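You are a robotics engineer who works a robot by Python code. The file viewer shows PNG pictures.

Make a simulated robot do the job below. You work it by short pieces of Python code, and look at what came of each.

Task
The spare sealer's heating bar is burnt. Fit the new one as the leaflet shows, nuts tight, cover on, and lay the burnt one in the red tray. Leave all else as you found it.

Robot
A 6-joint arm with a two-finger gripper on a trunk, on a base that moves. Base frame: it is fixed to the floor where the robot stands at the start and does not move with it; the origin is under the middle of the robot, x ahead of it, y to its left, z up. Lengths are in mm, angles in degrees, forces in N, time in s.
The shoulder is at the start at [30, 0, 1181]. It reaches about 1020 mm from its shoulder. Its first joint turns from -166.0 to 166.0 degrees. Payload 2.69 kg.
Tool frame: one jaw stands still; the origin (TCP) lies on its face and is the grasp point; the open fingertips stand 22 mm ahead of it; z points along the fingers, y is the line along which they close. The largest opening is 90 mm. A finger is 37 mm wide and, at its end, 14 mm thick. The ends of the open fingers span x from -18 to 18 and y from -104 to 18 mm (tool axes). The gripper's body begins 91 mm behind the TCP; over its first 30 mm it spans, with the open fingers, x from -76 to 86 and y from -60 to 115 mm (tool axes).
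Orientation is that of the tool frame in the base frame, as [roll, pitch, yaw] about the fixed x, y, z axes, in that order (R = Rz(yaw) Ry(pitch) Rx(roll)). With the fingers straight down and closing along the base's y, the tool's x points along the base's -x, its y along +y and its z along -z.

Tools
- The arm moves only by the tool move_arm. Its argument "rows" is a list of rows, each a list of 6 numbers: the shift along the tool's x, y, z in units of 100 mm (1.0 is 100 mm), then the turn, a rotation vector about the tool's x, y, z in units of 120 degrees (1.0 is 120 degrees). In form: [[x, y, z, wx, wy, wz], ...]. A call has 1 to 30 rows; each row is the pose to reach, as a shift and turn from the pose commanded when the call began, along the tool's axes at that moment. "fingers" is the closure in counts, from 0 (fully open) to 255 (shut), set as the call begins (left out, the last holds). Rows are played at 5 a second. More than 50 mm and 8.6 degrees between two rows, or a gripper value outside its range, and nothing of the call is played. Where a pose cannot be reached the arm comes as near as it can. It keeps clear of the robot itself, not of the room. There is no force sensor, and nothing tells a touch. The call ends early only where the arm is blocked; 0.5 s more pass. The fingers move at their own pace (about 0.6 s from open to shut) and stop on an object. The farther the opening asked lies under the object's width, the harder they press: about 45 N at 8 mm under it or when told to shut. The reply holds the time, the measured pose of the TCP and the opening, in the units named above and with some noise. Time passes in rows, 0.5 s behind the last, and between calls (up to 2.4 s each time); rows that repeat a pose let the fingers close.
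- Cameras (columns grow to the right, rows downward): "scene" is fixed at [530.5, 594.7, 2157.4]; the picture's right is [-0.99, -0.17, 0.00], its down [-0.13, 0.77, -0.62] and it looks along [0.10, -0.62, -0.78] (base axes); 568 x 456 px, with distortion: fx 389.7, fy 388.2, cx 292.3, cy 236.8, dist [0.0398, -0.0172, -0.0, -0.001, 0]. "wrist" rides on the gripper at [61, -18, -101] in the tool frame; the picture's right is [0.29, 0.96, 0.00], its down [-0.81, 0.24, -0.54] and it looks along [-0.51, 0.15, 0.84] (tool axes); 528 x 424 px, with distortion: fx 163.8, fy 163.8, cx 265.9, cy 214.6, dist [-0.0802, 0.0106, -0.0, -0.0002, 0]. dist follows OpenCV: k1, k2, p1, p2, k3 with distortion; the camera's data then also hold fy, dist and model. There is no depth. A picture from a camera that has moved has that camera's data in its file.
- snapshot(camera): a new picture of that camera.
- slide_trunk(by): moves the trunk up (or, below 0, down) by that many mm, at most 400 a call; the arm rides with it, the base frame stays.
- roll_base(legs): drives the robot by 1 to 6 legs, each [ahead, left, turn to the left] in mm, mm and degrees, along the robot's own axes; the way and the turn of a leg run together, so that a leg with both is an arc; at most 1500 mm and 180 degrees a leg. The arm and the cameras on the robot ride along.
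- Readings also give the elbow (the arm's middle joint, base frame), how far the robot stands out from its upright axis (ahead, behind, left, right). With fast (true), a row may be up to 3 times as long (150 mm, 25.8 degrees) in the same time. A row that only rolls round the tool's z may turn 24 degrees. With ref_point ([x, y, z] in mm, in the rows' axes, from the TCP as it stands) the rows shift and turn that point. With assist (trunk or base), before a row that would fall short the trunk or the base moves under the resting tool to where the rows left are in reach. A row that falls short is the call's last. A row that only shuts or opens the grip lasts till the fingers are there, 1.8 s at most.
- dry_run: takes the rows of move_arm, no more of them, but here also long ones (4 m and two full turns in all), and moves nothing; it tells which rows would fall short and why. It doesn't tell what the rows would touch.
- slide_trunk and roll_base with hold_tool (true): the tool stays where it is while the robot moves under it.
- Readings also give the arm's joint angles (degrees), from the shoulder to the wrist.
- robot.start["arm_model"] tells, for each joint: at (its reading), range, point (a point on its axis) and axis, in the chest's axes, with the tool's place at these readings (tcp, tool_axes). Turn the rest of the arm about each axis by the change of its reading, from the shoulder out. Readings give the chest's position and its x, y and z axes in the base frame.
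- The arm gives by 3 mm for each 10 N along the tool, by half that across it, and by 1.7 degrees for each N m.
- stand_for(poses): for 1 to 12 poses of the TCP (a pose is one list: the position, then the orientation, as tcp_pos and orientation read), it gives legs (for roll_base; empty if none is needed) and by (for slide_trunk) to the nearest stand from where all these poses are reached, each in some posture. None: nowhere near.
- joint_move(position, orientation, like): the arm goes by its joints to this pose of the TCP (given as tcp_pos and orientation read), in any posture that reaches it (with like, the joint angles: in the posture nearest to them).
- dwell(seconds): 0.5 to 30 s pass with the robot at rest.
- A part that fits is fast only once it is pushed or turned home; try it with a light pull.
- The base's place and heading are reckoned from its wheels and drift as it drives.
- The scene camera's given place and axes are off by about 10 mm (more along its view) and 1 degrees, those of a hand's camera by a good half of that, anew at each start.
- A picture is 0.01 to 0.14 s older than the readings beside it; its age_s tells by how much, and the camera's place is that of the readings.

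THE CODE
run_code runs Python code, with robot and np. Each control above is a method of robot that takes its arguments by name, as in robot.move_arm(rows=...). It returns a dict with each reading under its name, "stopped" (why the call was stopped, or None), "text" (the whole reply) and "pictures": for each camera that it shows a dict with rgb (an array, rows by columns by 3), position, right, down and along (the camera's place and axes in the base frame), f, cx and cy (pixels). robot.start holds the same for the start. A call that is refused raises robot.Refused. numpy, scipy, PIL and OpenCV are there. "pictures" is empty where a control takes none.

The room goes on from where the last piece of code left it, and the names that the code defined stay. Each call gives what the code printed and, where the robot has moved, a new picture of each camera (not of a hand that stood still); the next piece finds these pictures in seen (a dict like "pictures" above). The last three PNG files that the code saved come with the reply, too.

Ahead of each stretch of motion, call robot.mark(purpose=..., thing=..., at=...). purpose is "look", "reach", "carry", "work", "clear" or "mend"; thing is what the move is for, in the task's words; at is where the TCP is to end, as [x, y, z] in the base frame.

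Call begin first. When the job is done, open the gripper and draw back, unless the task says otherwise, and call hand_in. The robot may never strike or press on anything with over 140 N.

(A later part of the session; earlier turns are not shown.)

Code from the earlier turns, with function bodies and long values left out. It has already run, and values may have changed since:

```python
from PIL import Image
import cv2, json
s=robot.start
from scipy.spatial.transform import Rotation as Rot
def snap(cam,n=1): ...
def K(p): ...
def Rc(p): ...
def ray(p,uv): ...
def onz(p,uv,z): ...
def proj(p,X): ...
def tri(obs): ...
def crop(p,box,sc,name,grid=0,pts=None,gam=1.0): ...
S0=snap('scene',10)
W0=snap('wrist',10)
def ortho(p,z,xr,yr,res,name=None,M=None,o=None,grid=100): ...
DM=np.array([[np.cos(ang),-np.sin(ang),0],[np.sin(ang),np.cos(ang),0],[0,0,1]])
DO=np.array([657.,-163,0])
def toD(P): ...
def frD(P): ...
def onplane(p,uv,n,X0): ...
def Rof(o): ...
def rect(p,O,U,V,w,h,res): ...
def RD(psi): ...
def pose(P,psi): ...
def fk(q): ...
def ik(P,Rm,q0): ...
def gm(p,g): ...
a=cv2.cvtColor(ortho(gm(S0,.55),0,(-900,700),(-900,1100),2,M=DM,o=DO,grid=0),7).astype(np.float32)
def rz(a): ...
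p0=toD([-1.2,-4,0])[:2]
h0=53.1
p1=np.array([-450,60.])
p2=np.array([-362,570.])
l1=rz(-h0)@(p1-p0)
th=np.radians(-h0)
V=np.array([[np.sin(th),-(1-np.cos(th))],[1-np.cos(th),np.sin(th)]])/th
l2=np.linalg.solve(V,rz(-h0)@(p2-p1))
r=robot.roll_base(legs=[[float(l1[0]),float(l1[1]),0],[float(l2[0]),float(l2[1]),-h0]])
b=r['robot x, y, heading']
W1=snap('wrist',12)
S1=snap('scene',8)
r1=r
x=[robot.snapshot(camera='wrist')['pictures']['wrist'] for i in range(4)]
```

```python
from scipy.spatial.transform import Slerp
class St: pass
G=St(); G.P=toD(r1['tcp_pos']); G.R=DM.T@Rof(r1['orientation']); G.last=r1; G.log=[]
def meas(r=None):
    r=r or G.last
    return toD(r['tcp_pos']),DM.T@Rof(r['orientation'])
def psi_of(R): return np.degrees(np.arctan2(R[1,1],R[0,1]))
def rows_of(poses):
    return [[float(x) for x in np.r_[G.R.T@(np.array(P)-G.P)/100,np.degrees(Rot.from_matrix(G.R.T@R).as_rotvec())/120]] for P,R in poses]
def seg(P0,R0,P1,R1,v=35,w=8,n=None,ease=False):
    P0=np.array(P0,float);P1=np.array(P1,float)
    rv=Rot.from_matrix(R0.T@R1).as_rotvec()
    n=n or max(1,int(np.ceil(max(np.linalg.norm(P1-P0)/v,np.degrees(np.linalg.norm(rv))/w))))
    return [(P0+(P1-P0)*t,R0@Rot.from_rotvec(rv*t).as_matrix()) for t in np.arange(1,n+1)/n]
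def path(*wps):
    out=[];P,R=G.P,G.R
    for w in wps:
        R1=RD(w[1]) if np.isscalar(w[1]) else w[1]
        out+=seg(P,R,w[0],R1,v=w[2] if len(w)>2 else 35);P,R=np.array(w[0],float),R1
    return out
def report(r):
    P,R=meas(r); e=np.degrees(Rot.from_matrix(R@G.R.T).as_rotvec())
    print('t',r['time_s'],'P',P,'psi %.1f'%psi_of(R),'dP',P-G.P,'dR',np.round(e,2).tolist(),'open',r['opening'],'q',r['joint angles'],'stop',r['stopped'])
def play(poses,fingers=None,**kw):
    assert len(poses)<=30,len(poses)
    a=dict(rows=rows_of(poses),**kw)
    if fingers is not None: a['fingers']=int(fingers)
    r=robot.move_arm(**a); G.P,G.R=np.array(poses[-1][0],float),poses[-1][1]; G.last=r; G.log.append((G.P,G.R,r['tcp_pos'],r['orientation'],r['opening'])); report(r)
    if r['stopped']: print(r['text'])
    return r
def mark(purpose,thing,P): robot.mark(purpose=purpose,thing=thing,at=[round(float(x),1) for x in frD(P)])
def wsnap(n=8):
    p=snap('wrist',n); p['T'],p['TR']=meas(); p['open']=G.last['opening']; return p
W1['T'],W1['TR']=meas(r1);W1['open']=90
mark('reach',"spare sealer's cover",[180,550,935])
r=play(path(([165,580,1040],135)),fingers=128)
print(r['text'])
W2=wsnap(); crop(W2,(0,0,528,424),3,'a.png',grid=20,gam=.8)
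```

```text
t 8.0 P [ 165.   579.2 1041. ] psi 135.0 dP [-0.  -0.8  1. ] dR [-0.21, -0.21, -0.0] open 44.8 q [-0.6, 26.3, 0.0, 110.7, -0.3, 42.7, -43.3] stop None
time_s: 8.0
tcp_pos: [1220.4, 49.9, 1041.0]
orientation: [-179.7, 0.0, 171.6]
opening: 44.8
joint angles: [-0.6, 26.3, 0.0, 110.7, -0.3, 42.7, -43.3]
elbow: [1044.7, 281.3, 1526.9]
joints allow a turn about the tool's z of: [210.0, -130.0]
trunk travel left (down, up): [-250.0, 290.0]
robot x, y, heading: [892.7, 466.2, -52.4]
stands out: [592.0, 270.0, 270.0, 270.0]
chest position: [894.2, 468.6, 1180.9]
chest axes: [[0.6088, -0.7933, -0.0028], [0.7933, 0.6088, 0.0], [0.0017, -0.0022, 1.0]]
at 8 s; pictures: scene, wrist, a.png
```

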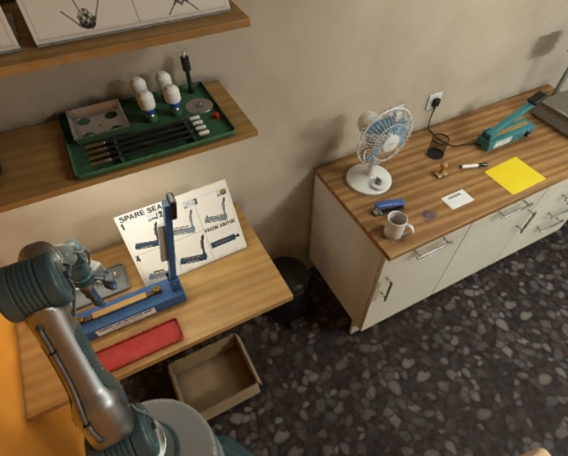

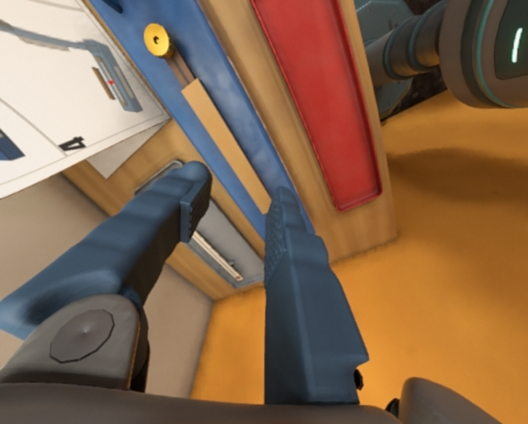

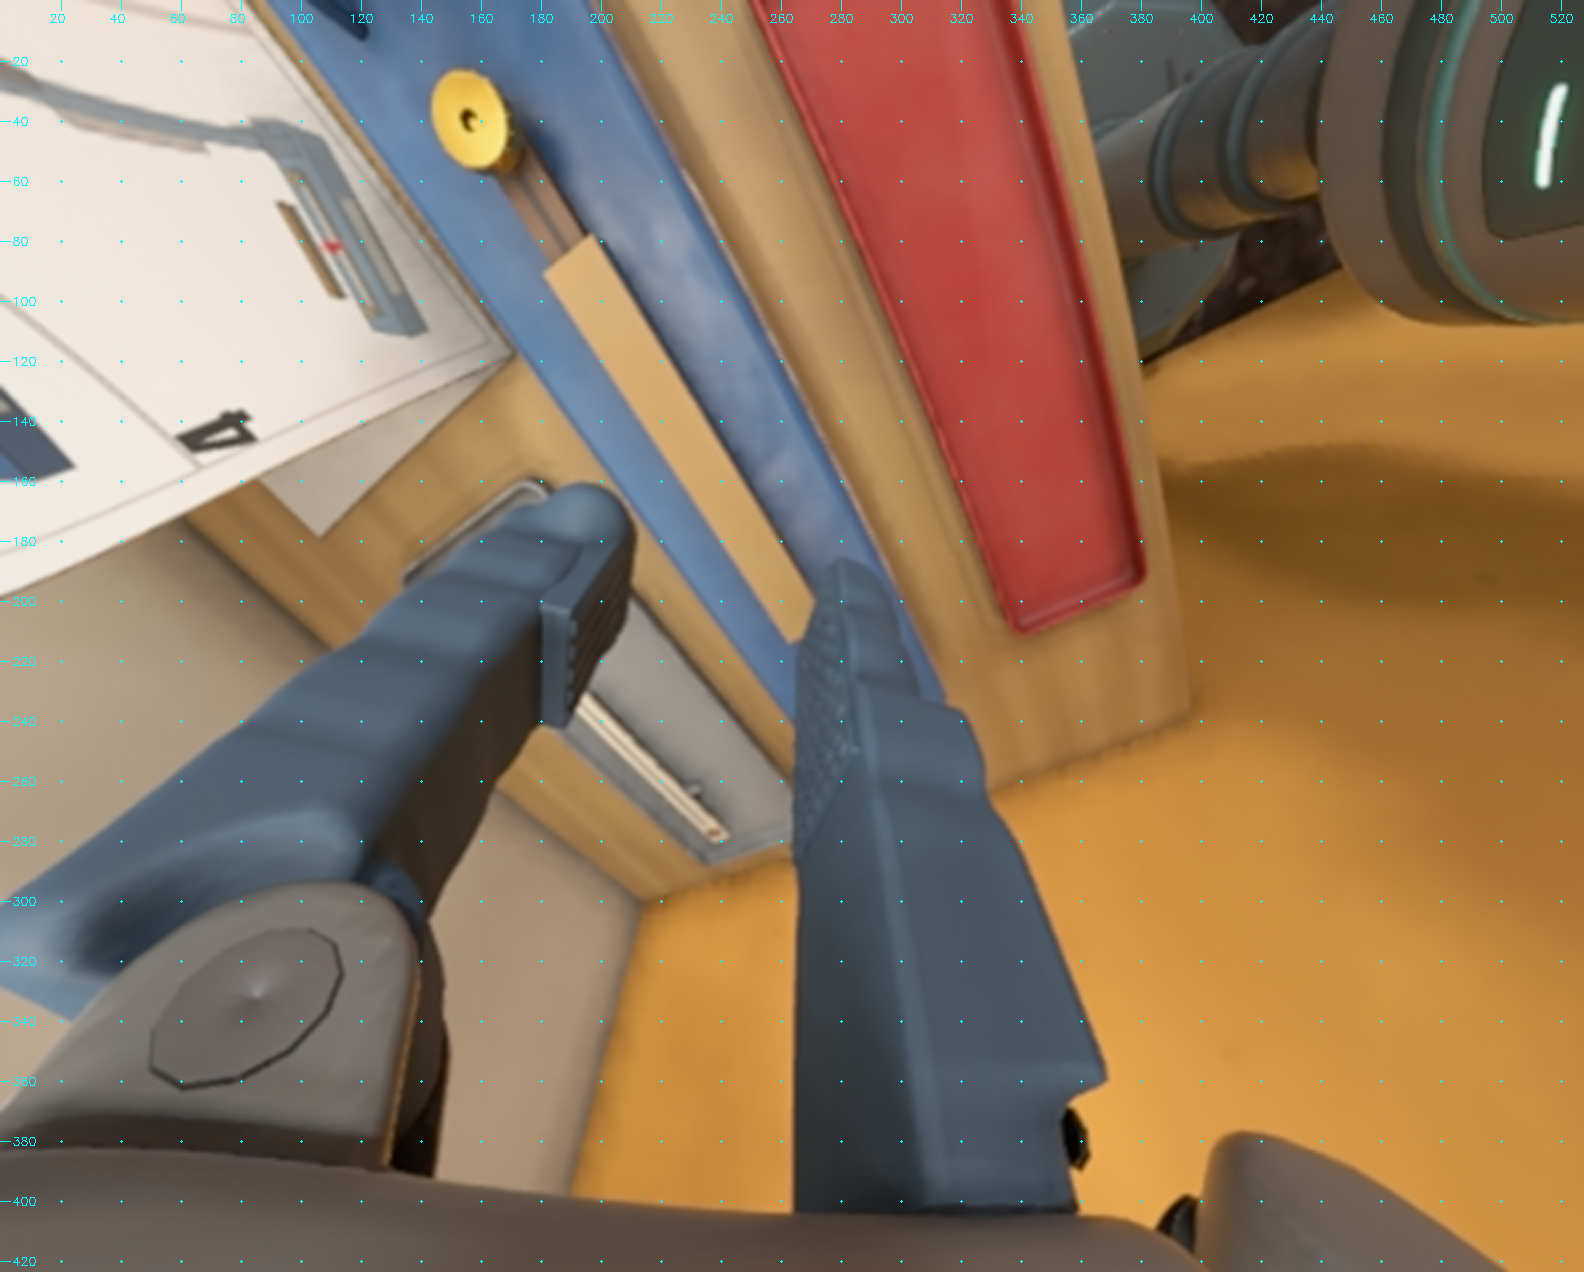

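```python
for n,a,b in [('nutR',(130,149.3),(156.3,39.7)),('cov Rn',(157.6,147.3),(197,77.5)),('cov Rf',(157.8,161),(180.8,90.5)),('cov Lf',(258.5,188),(262.7,214.5)),('leafstand',(177.5,239),(106,179)),('red Lf',(326,136),(339,210)),('red Ln',(346,89),(381,193))]:
    X,e=tri([(W1,a),(W2,b)]);print(n,toD(X),e)
crop(W2,(120,0,240,120),10,'a.png',grid=10)
crop(W2,(0,0,180,180),7,'b.png',gam=1.5)
```

```text
nutR [197.8 410.7 927.5] [0.1, 0.1]
cov Rn [183.7 455.4 920.5] [0.1, 0.1]
cov Rf [207.6 455.8 921.2] [0.4, 0.4]
cov Lf [203.9 642.1 925.4] [0.3, 0.3]
leafstand [470.7 460.6 841.8] [1.8, 1.8]
red Lf [ 83.5 744.1 856.8] [0.2, 0.2]
red Ln [  1.4 739.2 865.5] [0.3, 0.3]
at 8 s; pictures: a.png, b.png
```

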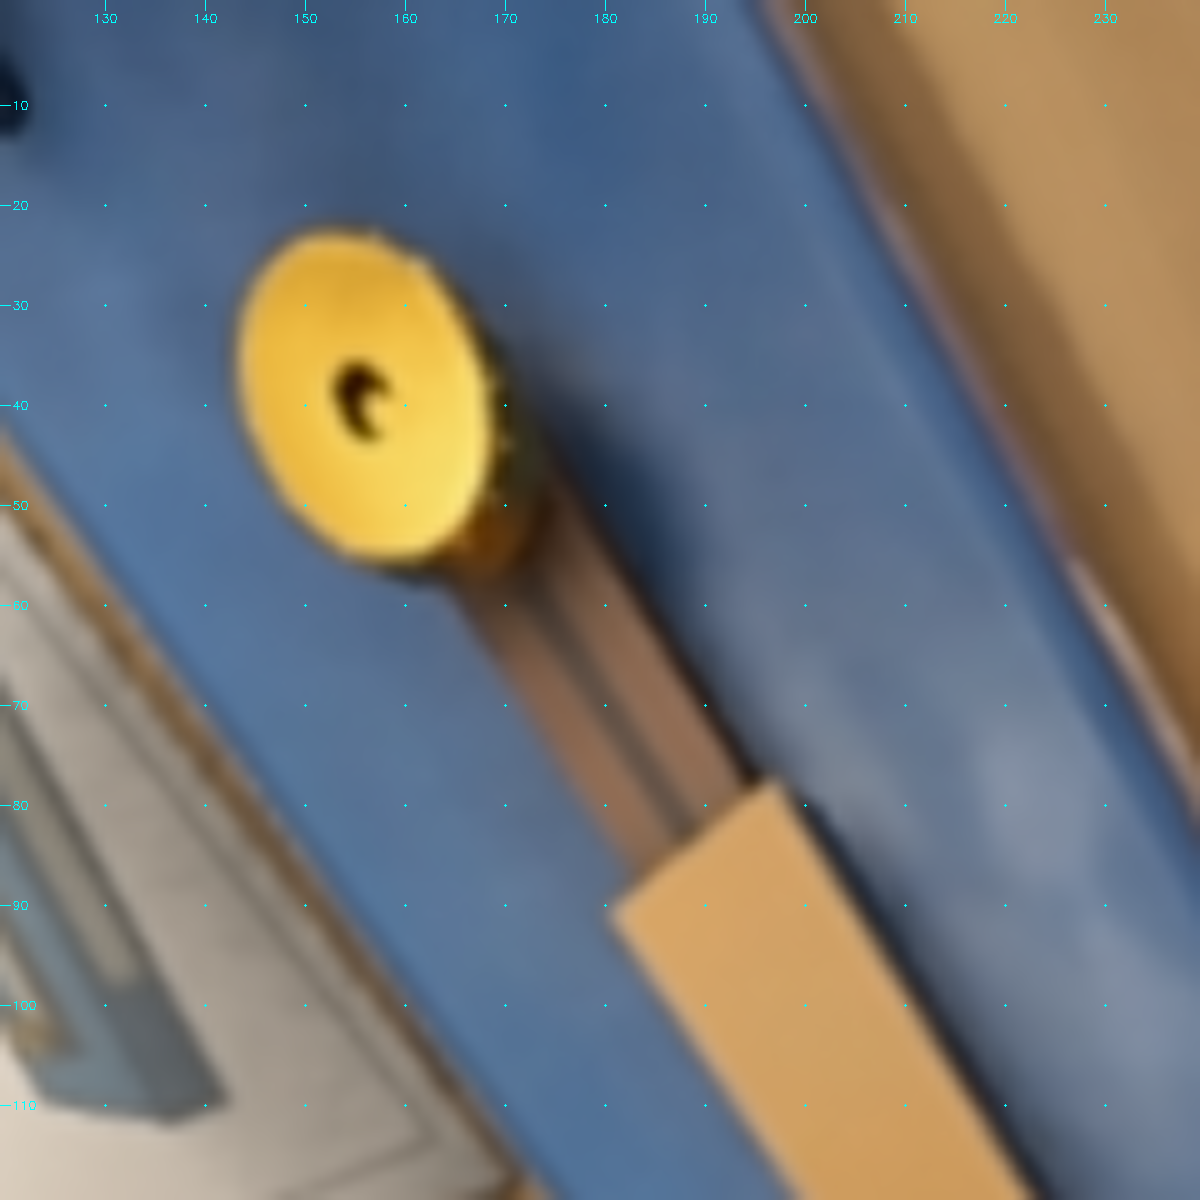

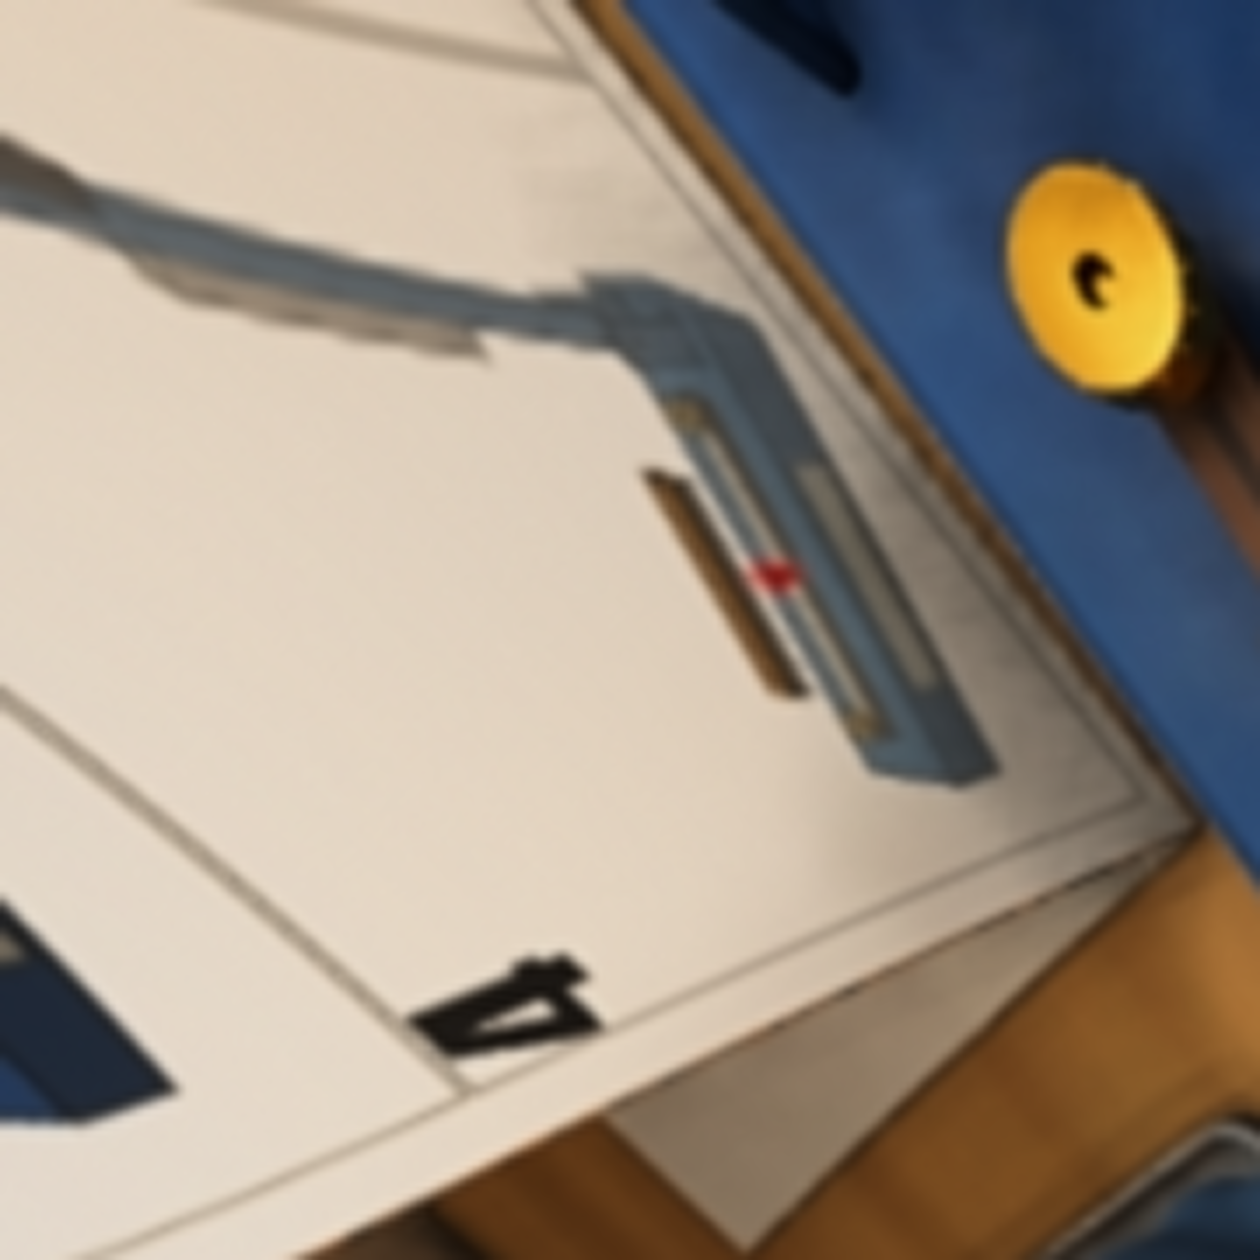

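```python
r=play(path(([176,548,972],180)))
W3=wsnap(); S3=snap('scene',6); crop(W3,(0,0,528,424),3,'a.png',grid=20,gam=.8); crop(S3,(50,240,200,360),9,'b.png',grid=10,gam=.8)
```

```text
t 9.8 P [176.8 547.5 972.7] psi -179.9 dP [ 0.8 -0.5  0.7] dR [-0.0, 0.0, 0.1] open 44.8 q [3.1, 34.3, 0.0, 109.8, 0.1, 35.8, -92.4] stop None
at 10 s; pictures: scene, wrist, a.png, b.png
```

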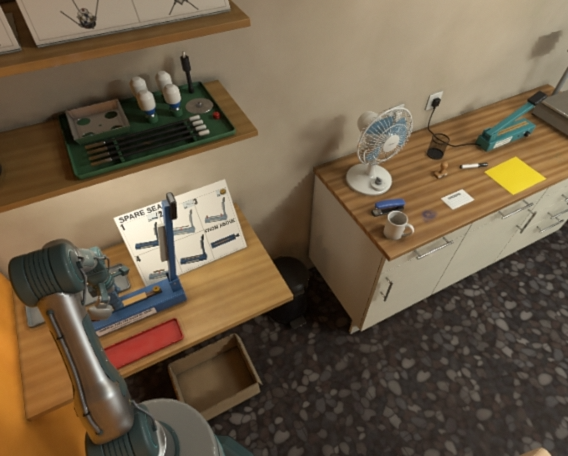

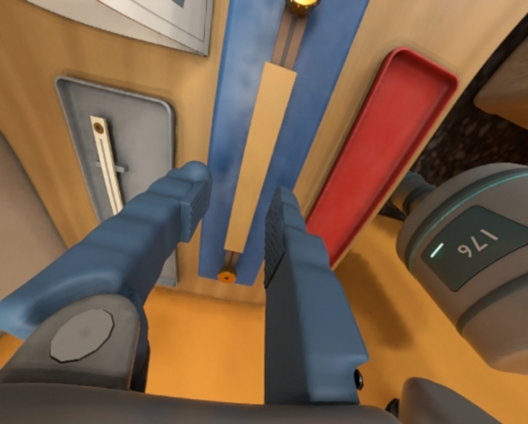

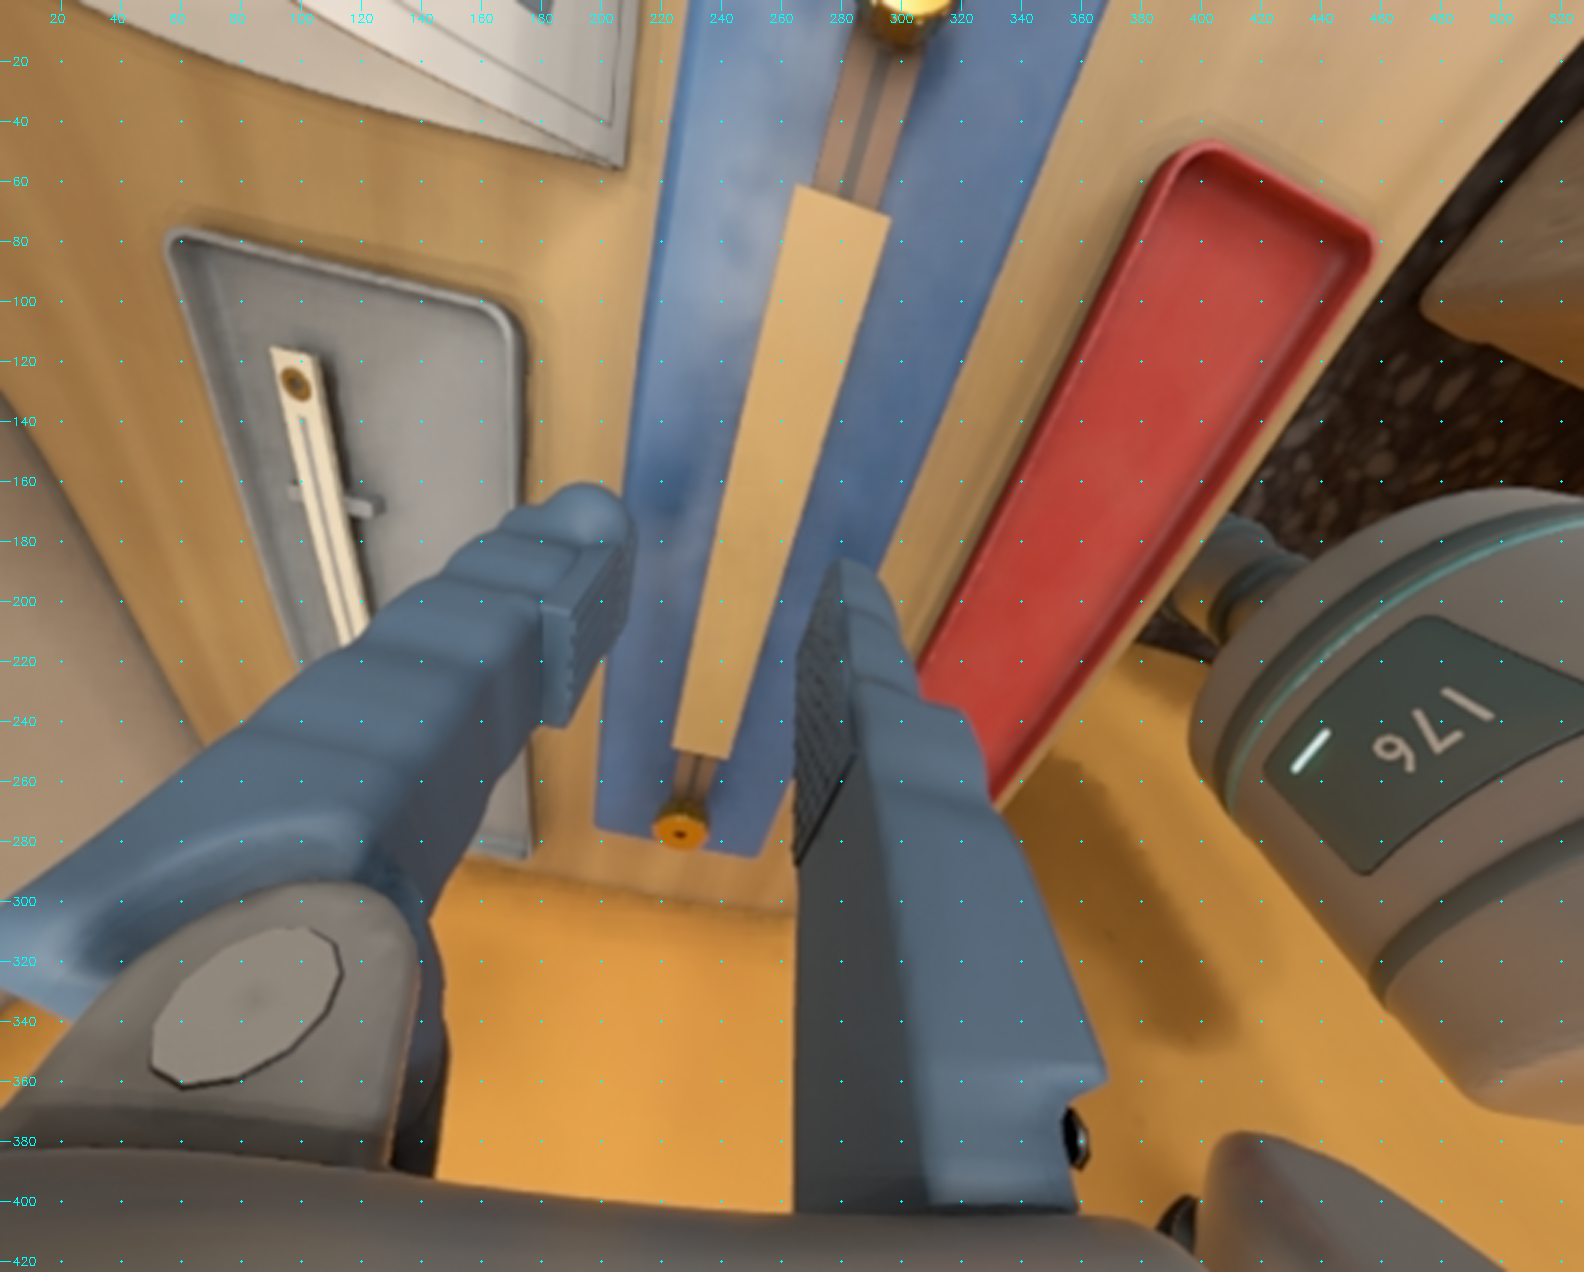

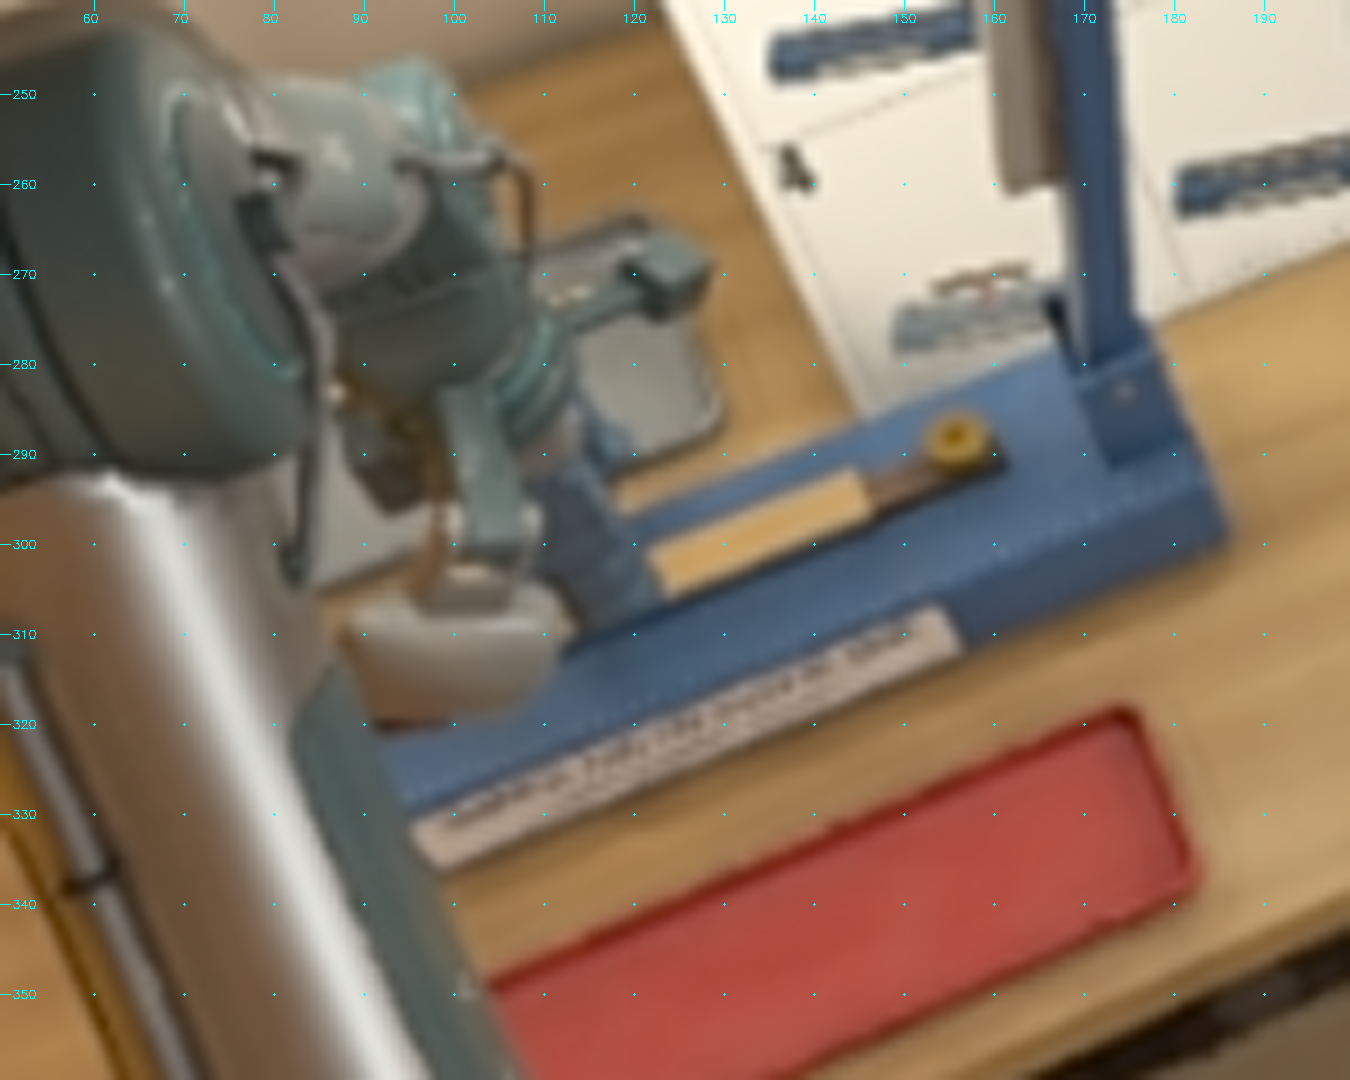

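```python
from scipy.ndimage import map_coordinates, gaussian_filter1d
def camrel(W):
    return W['TR'].T@(toD(W['position'])-W['T']), W['TR'].T@DM.T@Rc(W)
for W in (W1,W2,W3):
    c,R=camrel(W);print(np.round(c,2).tolist(),np.round(R,4).tolist())
C0=np.mean([camrel(W)[0] for W in (W1,W2,W3)],0); RC0=Rot.from_matrix([camrel(W)[1] for W in (W1,W2,W3)]).mean().as_matrix()
def pj(c,p):
    x=c[:,0]/c[:,2];y=c[:,1]/c[:,2];r2=x*x+y*y;k1,k2,p1,p2,k3=p['dist'];f=1+k1*r2+k2*r2*r2
    uv=np.stack([p['f']*(x*f+2*p1*x*y+p2*(r2+2*x*x))+p['cx'],p['fy']*(y*f+p1*(r2+2*y*y)+2*p2*x*y)+p['cy']],1)
    uv[(c[:,2]<=0)|(r2>9)]=-999;return uv
def campose(W,m):
    k=W.get('key','')
    dT=np.array([m.get(k+a,0) for a in ('tx','ty','tz')]);dR=Rot.from_rotvec(np.radians([m.get(k+a,0) for a in ('rx','ry','rz')])).as_matrix()
    TR=dR@W['TR']
    return W['T']+dT+TR@(C0+[m['cx_'],m['cy_'],m['cz_']]), TR@Rot.from_rotvec(np.radians([m['crx'],m['cry'],m['crz']])).as_matrix()@RC0
def wproj(W,m,P):
    o,R=campose(W,m);return pj((np.atleast_2d(P)-o)@R,W)
def cal(W,m=None):
    o,R=campose(W,m or M);q=dict(W);q['position']=o;q['right'],q['down'],q['along']=R.T;return q
FIX=[(276,183),(290,185),(300,205),(308,230),(324,234),(334,270),(372,360),(360,405),(261,405),(261,218)]
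MOV={45:[(190,157),(210,166),(214,190),(208,215),(190,245),(165,270),(146,305),(153,350),(147,400),(0,400),(0,295),(78,237),(125,200),(168,166)],
 90:[(110,144),(130,152),(141,195),(136,240),(124,243),(120,290),(140,305),(153,350),(147,400),(0,400),(0,260),(35,222),(55,190),(72,162)]}
def mkmask(polys):
    k=np.ones((424,528),np.uint8)
    for P in polys: cv2.fillPoly(k,[np.array(P,np.int32)],0)
    k[375:]=0;k[:3]=0;k[:,:3]=0;k[:,-3:]=0
    return cv2.erode(k,np.ones((3,3),np.uint8))
for W,k,o in ((W1,'w1',90),(W2,'w2',45),(W3,'w3',45)): W['key']=k;W['mask']=mkmask([FIX,MOV[o]])
def ln(a,b,n): a=np.array(a,float);b=np.array(b,float);t=np.linspace(0,1,n)[:,None];return a+(b-a)*t,np.tile((b-a)/np.linalg.norm(b-a),(n,1))
def circ(c,r,n=24,a0=0,a1=360):
    a=np.radians(np.linspace(a0,a1,n,endpoint=False));return np.array(c)+r*np.stack([np.cos(a),np.sin(a),0*a],1),np.stack([-np.sin(a),np.cos(a),0*a],1)
def place(e,x,y,yaw):
    R=np.eye(3);R[:2,:2]=rz(yaw);return e[0]@R.T+[x,y,0],e[1]@R.T
def model(m):
    E={};S=lambda e:place(e,m['sx'],m['sy'],m['syaw']);cw,cl,zc=m['cw'],m['cl'],m['zc']
    E['cov_n']=S(ln([-cw,-cl+3,zc],[-cw,cl-3,zc],30));E['cov_f']=S(ln([cw,-cl+3,zc],[cw,cl-3,zc],30))
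    E['cov_R']=S(ln([-cw+3,-cl,zc],[cw-3,-cl,zc],8));E['cov_L']=S(ln([-cw+3,cl,zc],[cw-3,cl,zc],8))
    for k,g in (('R',-1),('L',1)):
        E['nut'+k]=S(circ([0,g*m['L'],m['zn']],m['rn']))
        E['bar_n'+k]=S(ln([-m['bw'],g*(cl+10),m['zb']],[-m['bw'],g*(m['L']-20),m['zb']],6));E['bar_f'+k]=S(ln([m['bw'],g*(cl+10),m['zb']],[m['bw'],g*(m['L']-20),m['zb']],6))
    E['top_f']=S(ln([m['tw'],-150,m['zt']],[m['tw'],m['tl']-8,m['zt']],30));E['top_n']=S(ln([-m['tw'],-150,m['zt']],[-m['tw'],m['tl']-8,m['zt']],30));E['top_L']=S(ln([-m['tw']+8,m['tl'],m['zt']],[m['tw']-8,m['tl'],m['zt']],10))
    N=lambda e:place(e,m['nx'],m['ny'],m['nyaw']);bw,bl,nz=m['nbw'],m['bl'],m['nz']
    E['new_n']=N(ln([-bw,-bl+3,nz],[-bw,bl-3,nz],30));E['new_f']=N(ln([bw,-bl+3,nz],[bw,bl-3,nz],30));E['new_R']=N(ln([-bw+3,-bl,nz],[bw-3,-bl,nz],5));E['new_L']=N(ln([-bw+3,bl,nz],[bw-3,bl,nz],5))
    for k,g in (('R',-1),('L',1)): E['eye'+k]=N(circ([0,g*m['L'],nz],m['re'],12))
    Q=lambda e:place(e,m['qx'],m['qy'],m['qyaw']);w,l,z=m['qw'],m['ql'],m['qz']
    E['red_n']=Q(ln([-w,-l+20,z],[-w,l-20,z],25));E['red_f']=Q(ln([w,-l+20,z],[w,l-20,z],25));E['red_R']=Q(ln([-w+18,-l,z],[w-18,-l,z],8));E['red_L']=Q(ln([-w+18,l,z],[w-18,l,z],8))
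    Q=lambda e:place(e,m['lx'],m['ly'],m['lyaw'])
    E['leaf_s']=Q(ln([-170,0,m['lz']],[-5,0,m['lz']],15));E['leaf_b']=Q(ln([0,-5,m['lz']],[0,-40,m['lz']],6))
    return E
M=dict(cx_=0,cy_=0,cz_=0,crx=0,cry=0,crz=0,sx=195,sy=548,syaw=.7,cw=12,cl=92,zc=921,L=136,zn=928,rn=13,bw=9,zb=917,tw=45,tl=188,zt=900,nx=388,ny=685,nyaw=0,nbw=10,bl=148,nz=865,re=6,qx=42,qy=566,qyaw=.5,qw=47,ql=180,qz=858,lx=470,ly=460,lyaw=1.5,lz=845)
def overlay(W,m,box,sc,name,keys=None,mod=None,gam=.8):
    E=(mod or model)(m);pts=np.vstack([wproj(W,m,E[k][0]) for k in E if keys is None or any(k.startswith(a) for a in keys)])
    crop(W,box,sc,name,pts=pts,gam=gam)
overlay(W1,M,(100,0,360,260),5,'a.png');overlay(W2,M,(90,0,400,300),4,'b.png');overlay(W3,M,(20,0,470,300),3.5,'c.png')
```

```text
[61.35, -17.47, -100.59] [[0.2865, -0.8089, -0.5134], [0.9581, 0.242, 0.1534], [0.0001, -0.5358, 0.8443]]
[60.14, -17.7, -100.51] [[0.2872, -0.8091, -0.5128], [0.9579, 0.2412, 0.1559], [-0.0024, -0.5359, 0.8443]]
[59.25, -18.58, -100.8] [[0.2895, -0.8076, -0.5138], [0.9572, 0.2432, 0.157], [-0.0019, -0.5373, 0.8434]]
at 10 s; pictures: a.png, b.png, c.png
```

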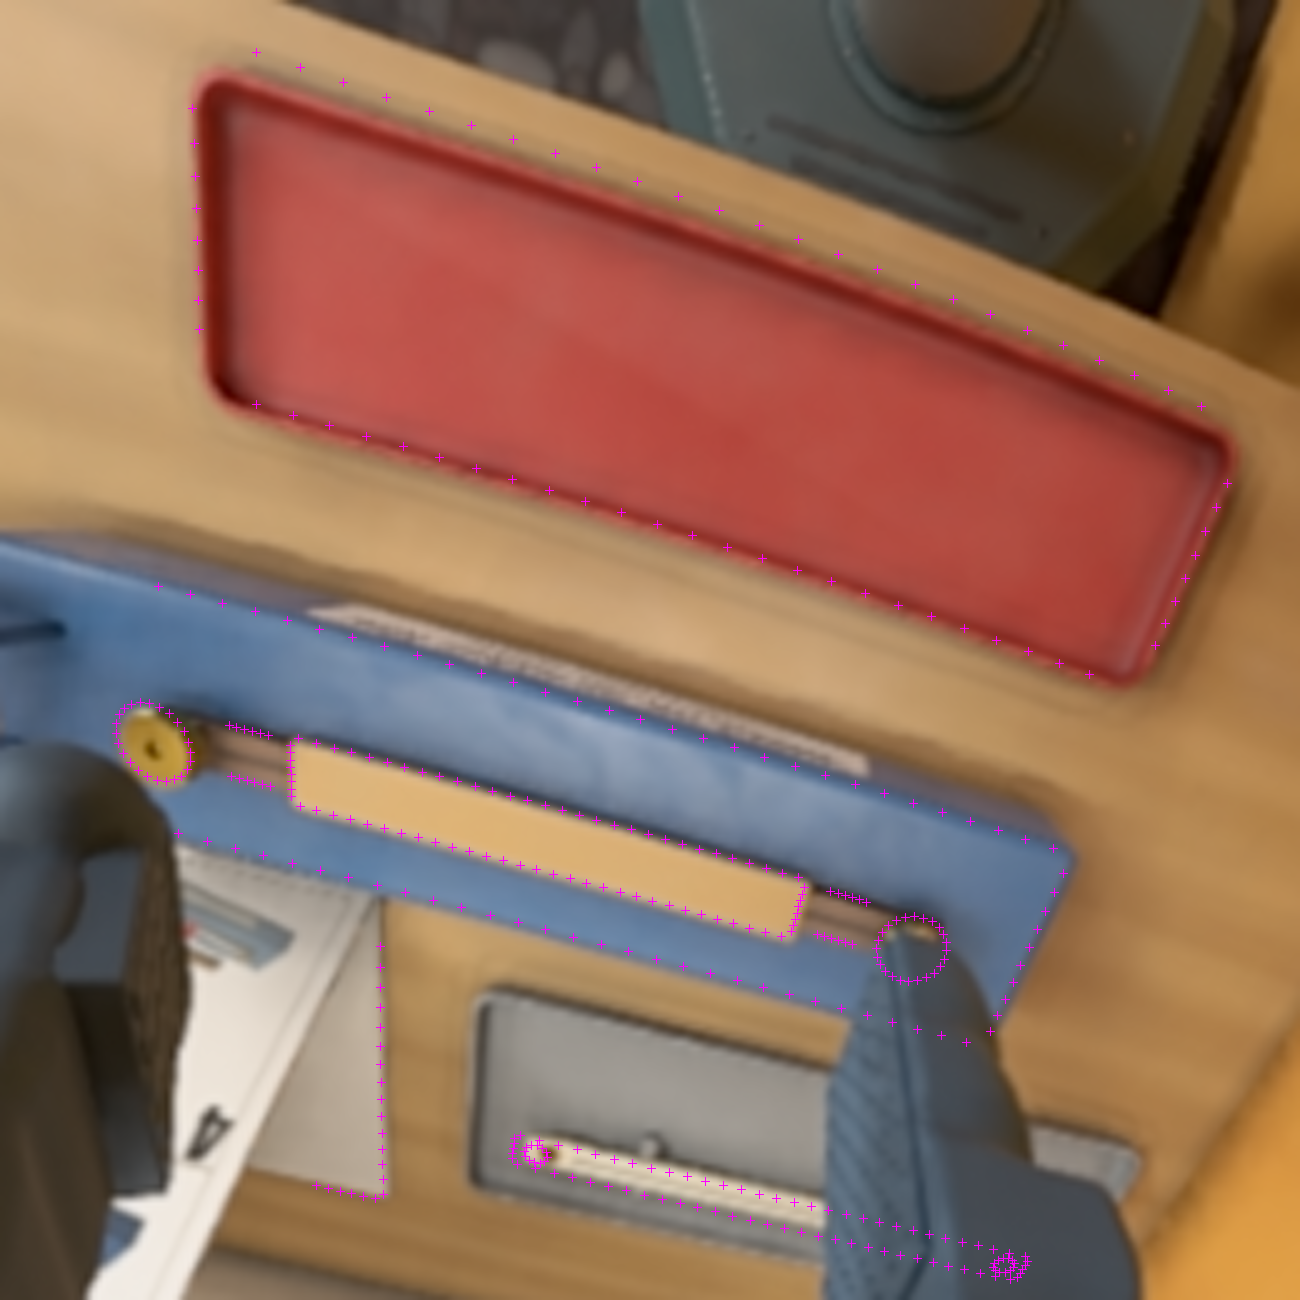

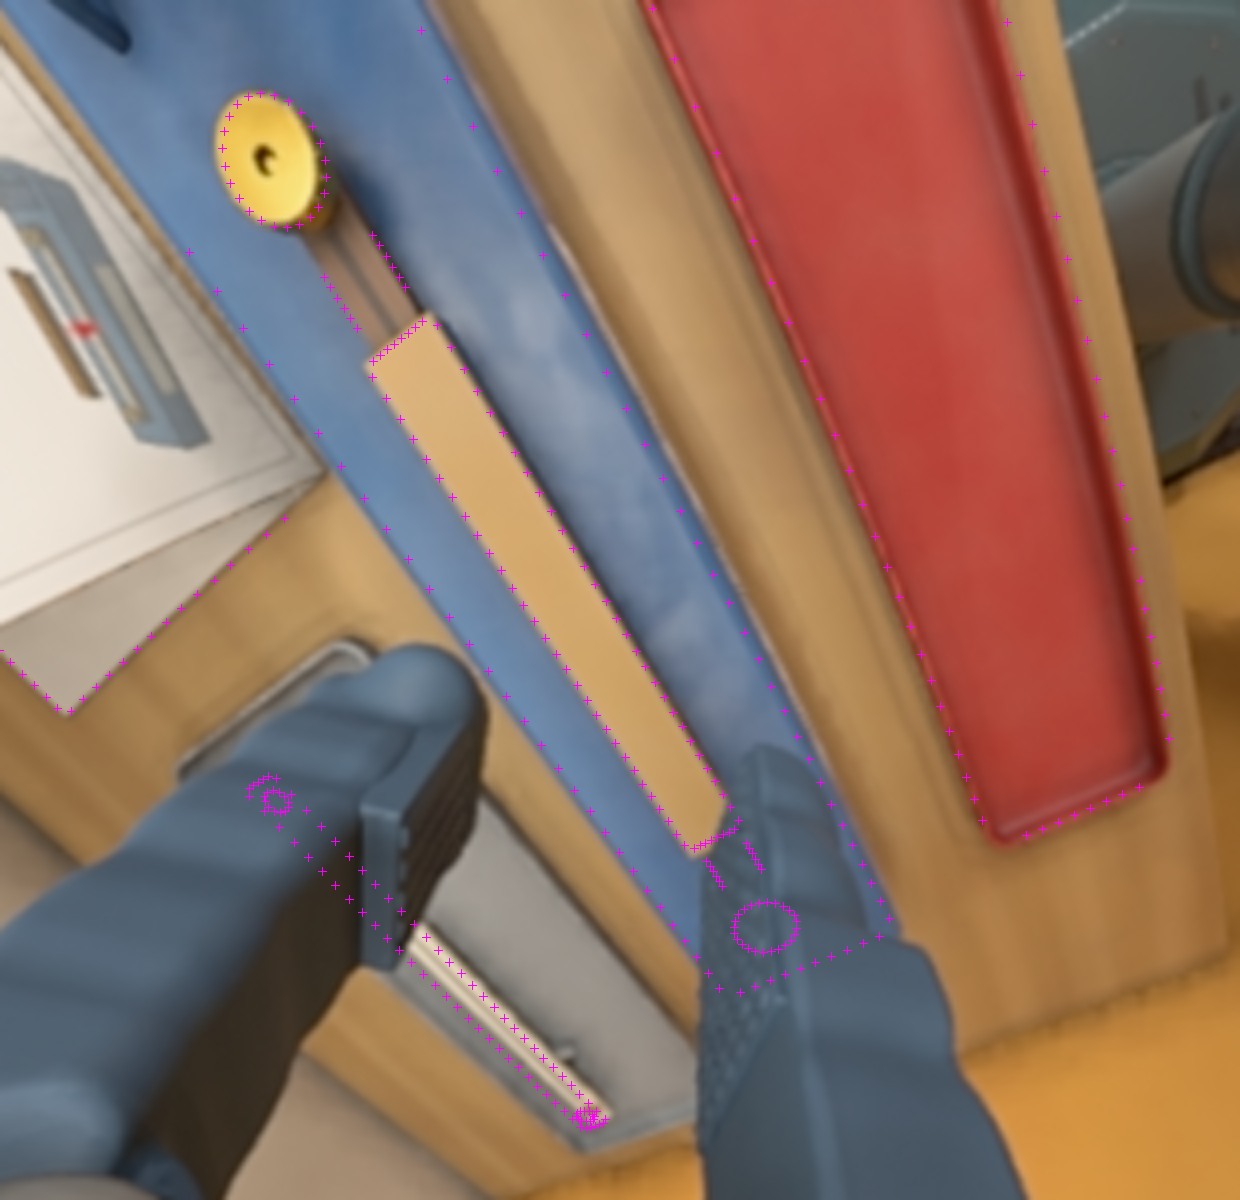

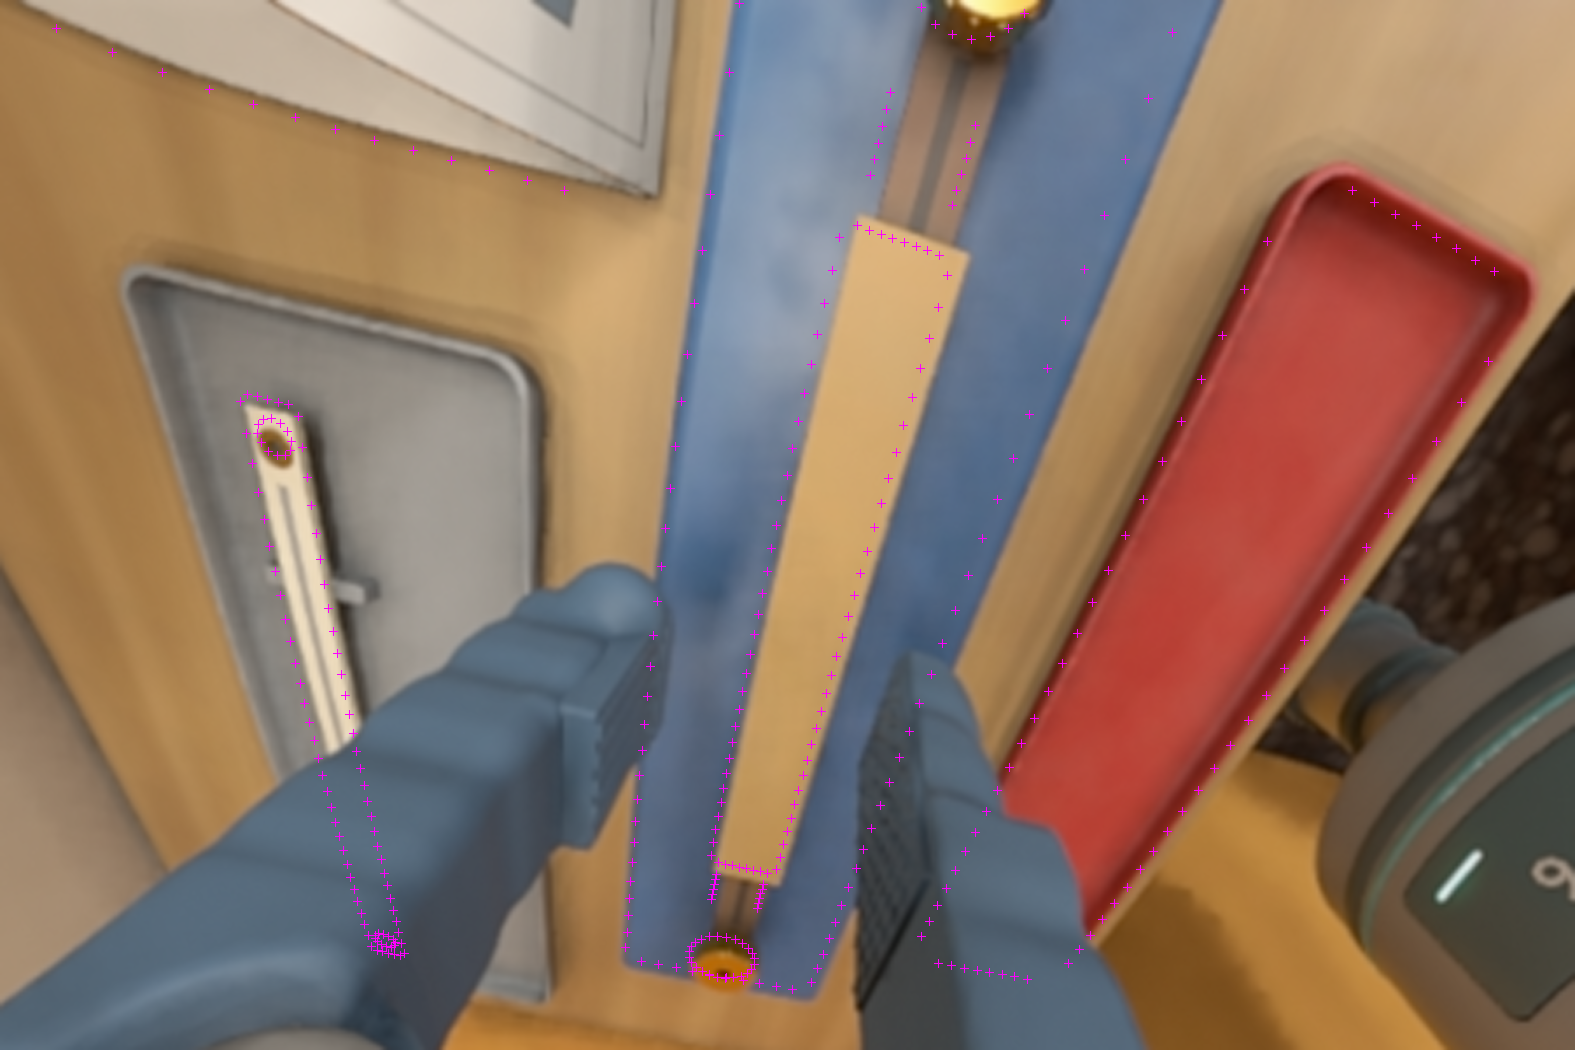

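```python
for rr in (s,r1,G.last):
    p=dict(rr['pictures']['wrist']);p['T'],p['TR']=meas(rr);c,R=camrel(p);print(np.round(c,2).tolist(),np.round(R,4).ravel().tolist(),p['position'])
print(W3['position'],seen['wrist']['position'],robot.snapshot(camera='wrist')['pictures']['wrist']['position'])
print(robot.snapshot(camera='wrist')['text'])
crop(W3,(190,220,280,300),14,'a.png',grid=10,gam=.8);crop(W3,(190,0,330,90),10,'b.png',grid=10,gam=.8);crop(W3,(60,100,150,190),14,'c.png',grid=10,gam=.9)
```

```text
[60.78, -17.2, -100.49] [0.2882, -0.8077, -0.5144, 0.9576, 0.2439, 0.1534, 0.0016, -0.5368, 0.8437] [ 456.9   45.1 1207.5]
Traceback (most recent call last):
  File "code16", line 3, in <module>
    p=dict(rr['pictures']['wrist']);p['T'],p['TR']=meas(rr);c,R=camrel(p);print(np.round(c,2).tolist(),np.round(R,4).ravel().tolist(),p['position'])
           ~~~~~~~~~~~~~~^^^^^^^^^
KeyError: 'wrist'
at 10 s; pictures: none, as the robot has not moved
```

```python
print(G.last['pictures'].keys())
print(W3['position'],seen['wrist']['position'],robot.snapshot(camera='wrist')['pictures']['wrist']['position'])
print(robot.snapshot(camera='wrist')['text'])
crop(W3,(190,220,280,300),14,'a.png',grid=10,gam=.8);crop(W3,(190,0,330,90),10,'b.png',grid=10,gam=.8);crop(W3,(60,100,150,190),14,'c.png',grid=10,gam=.9)
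```

```text
dict_keys([])
[1165.6  -28.8 1073.5] [1165.6  -28.8 1073.5] [1165.6  -28.8 1073.5]
taken
at 10 s; pictures: a.png, b.png, c.png
```

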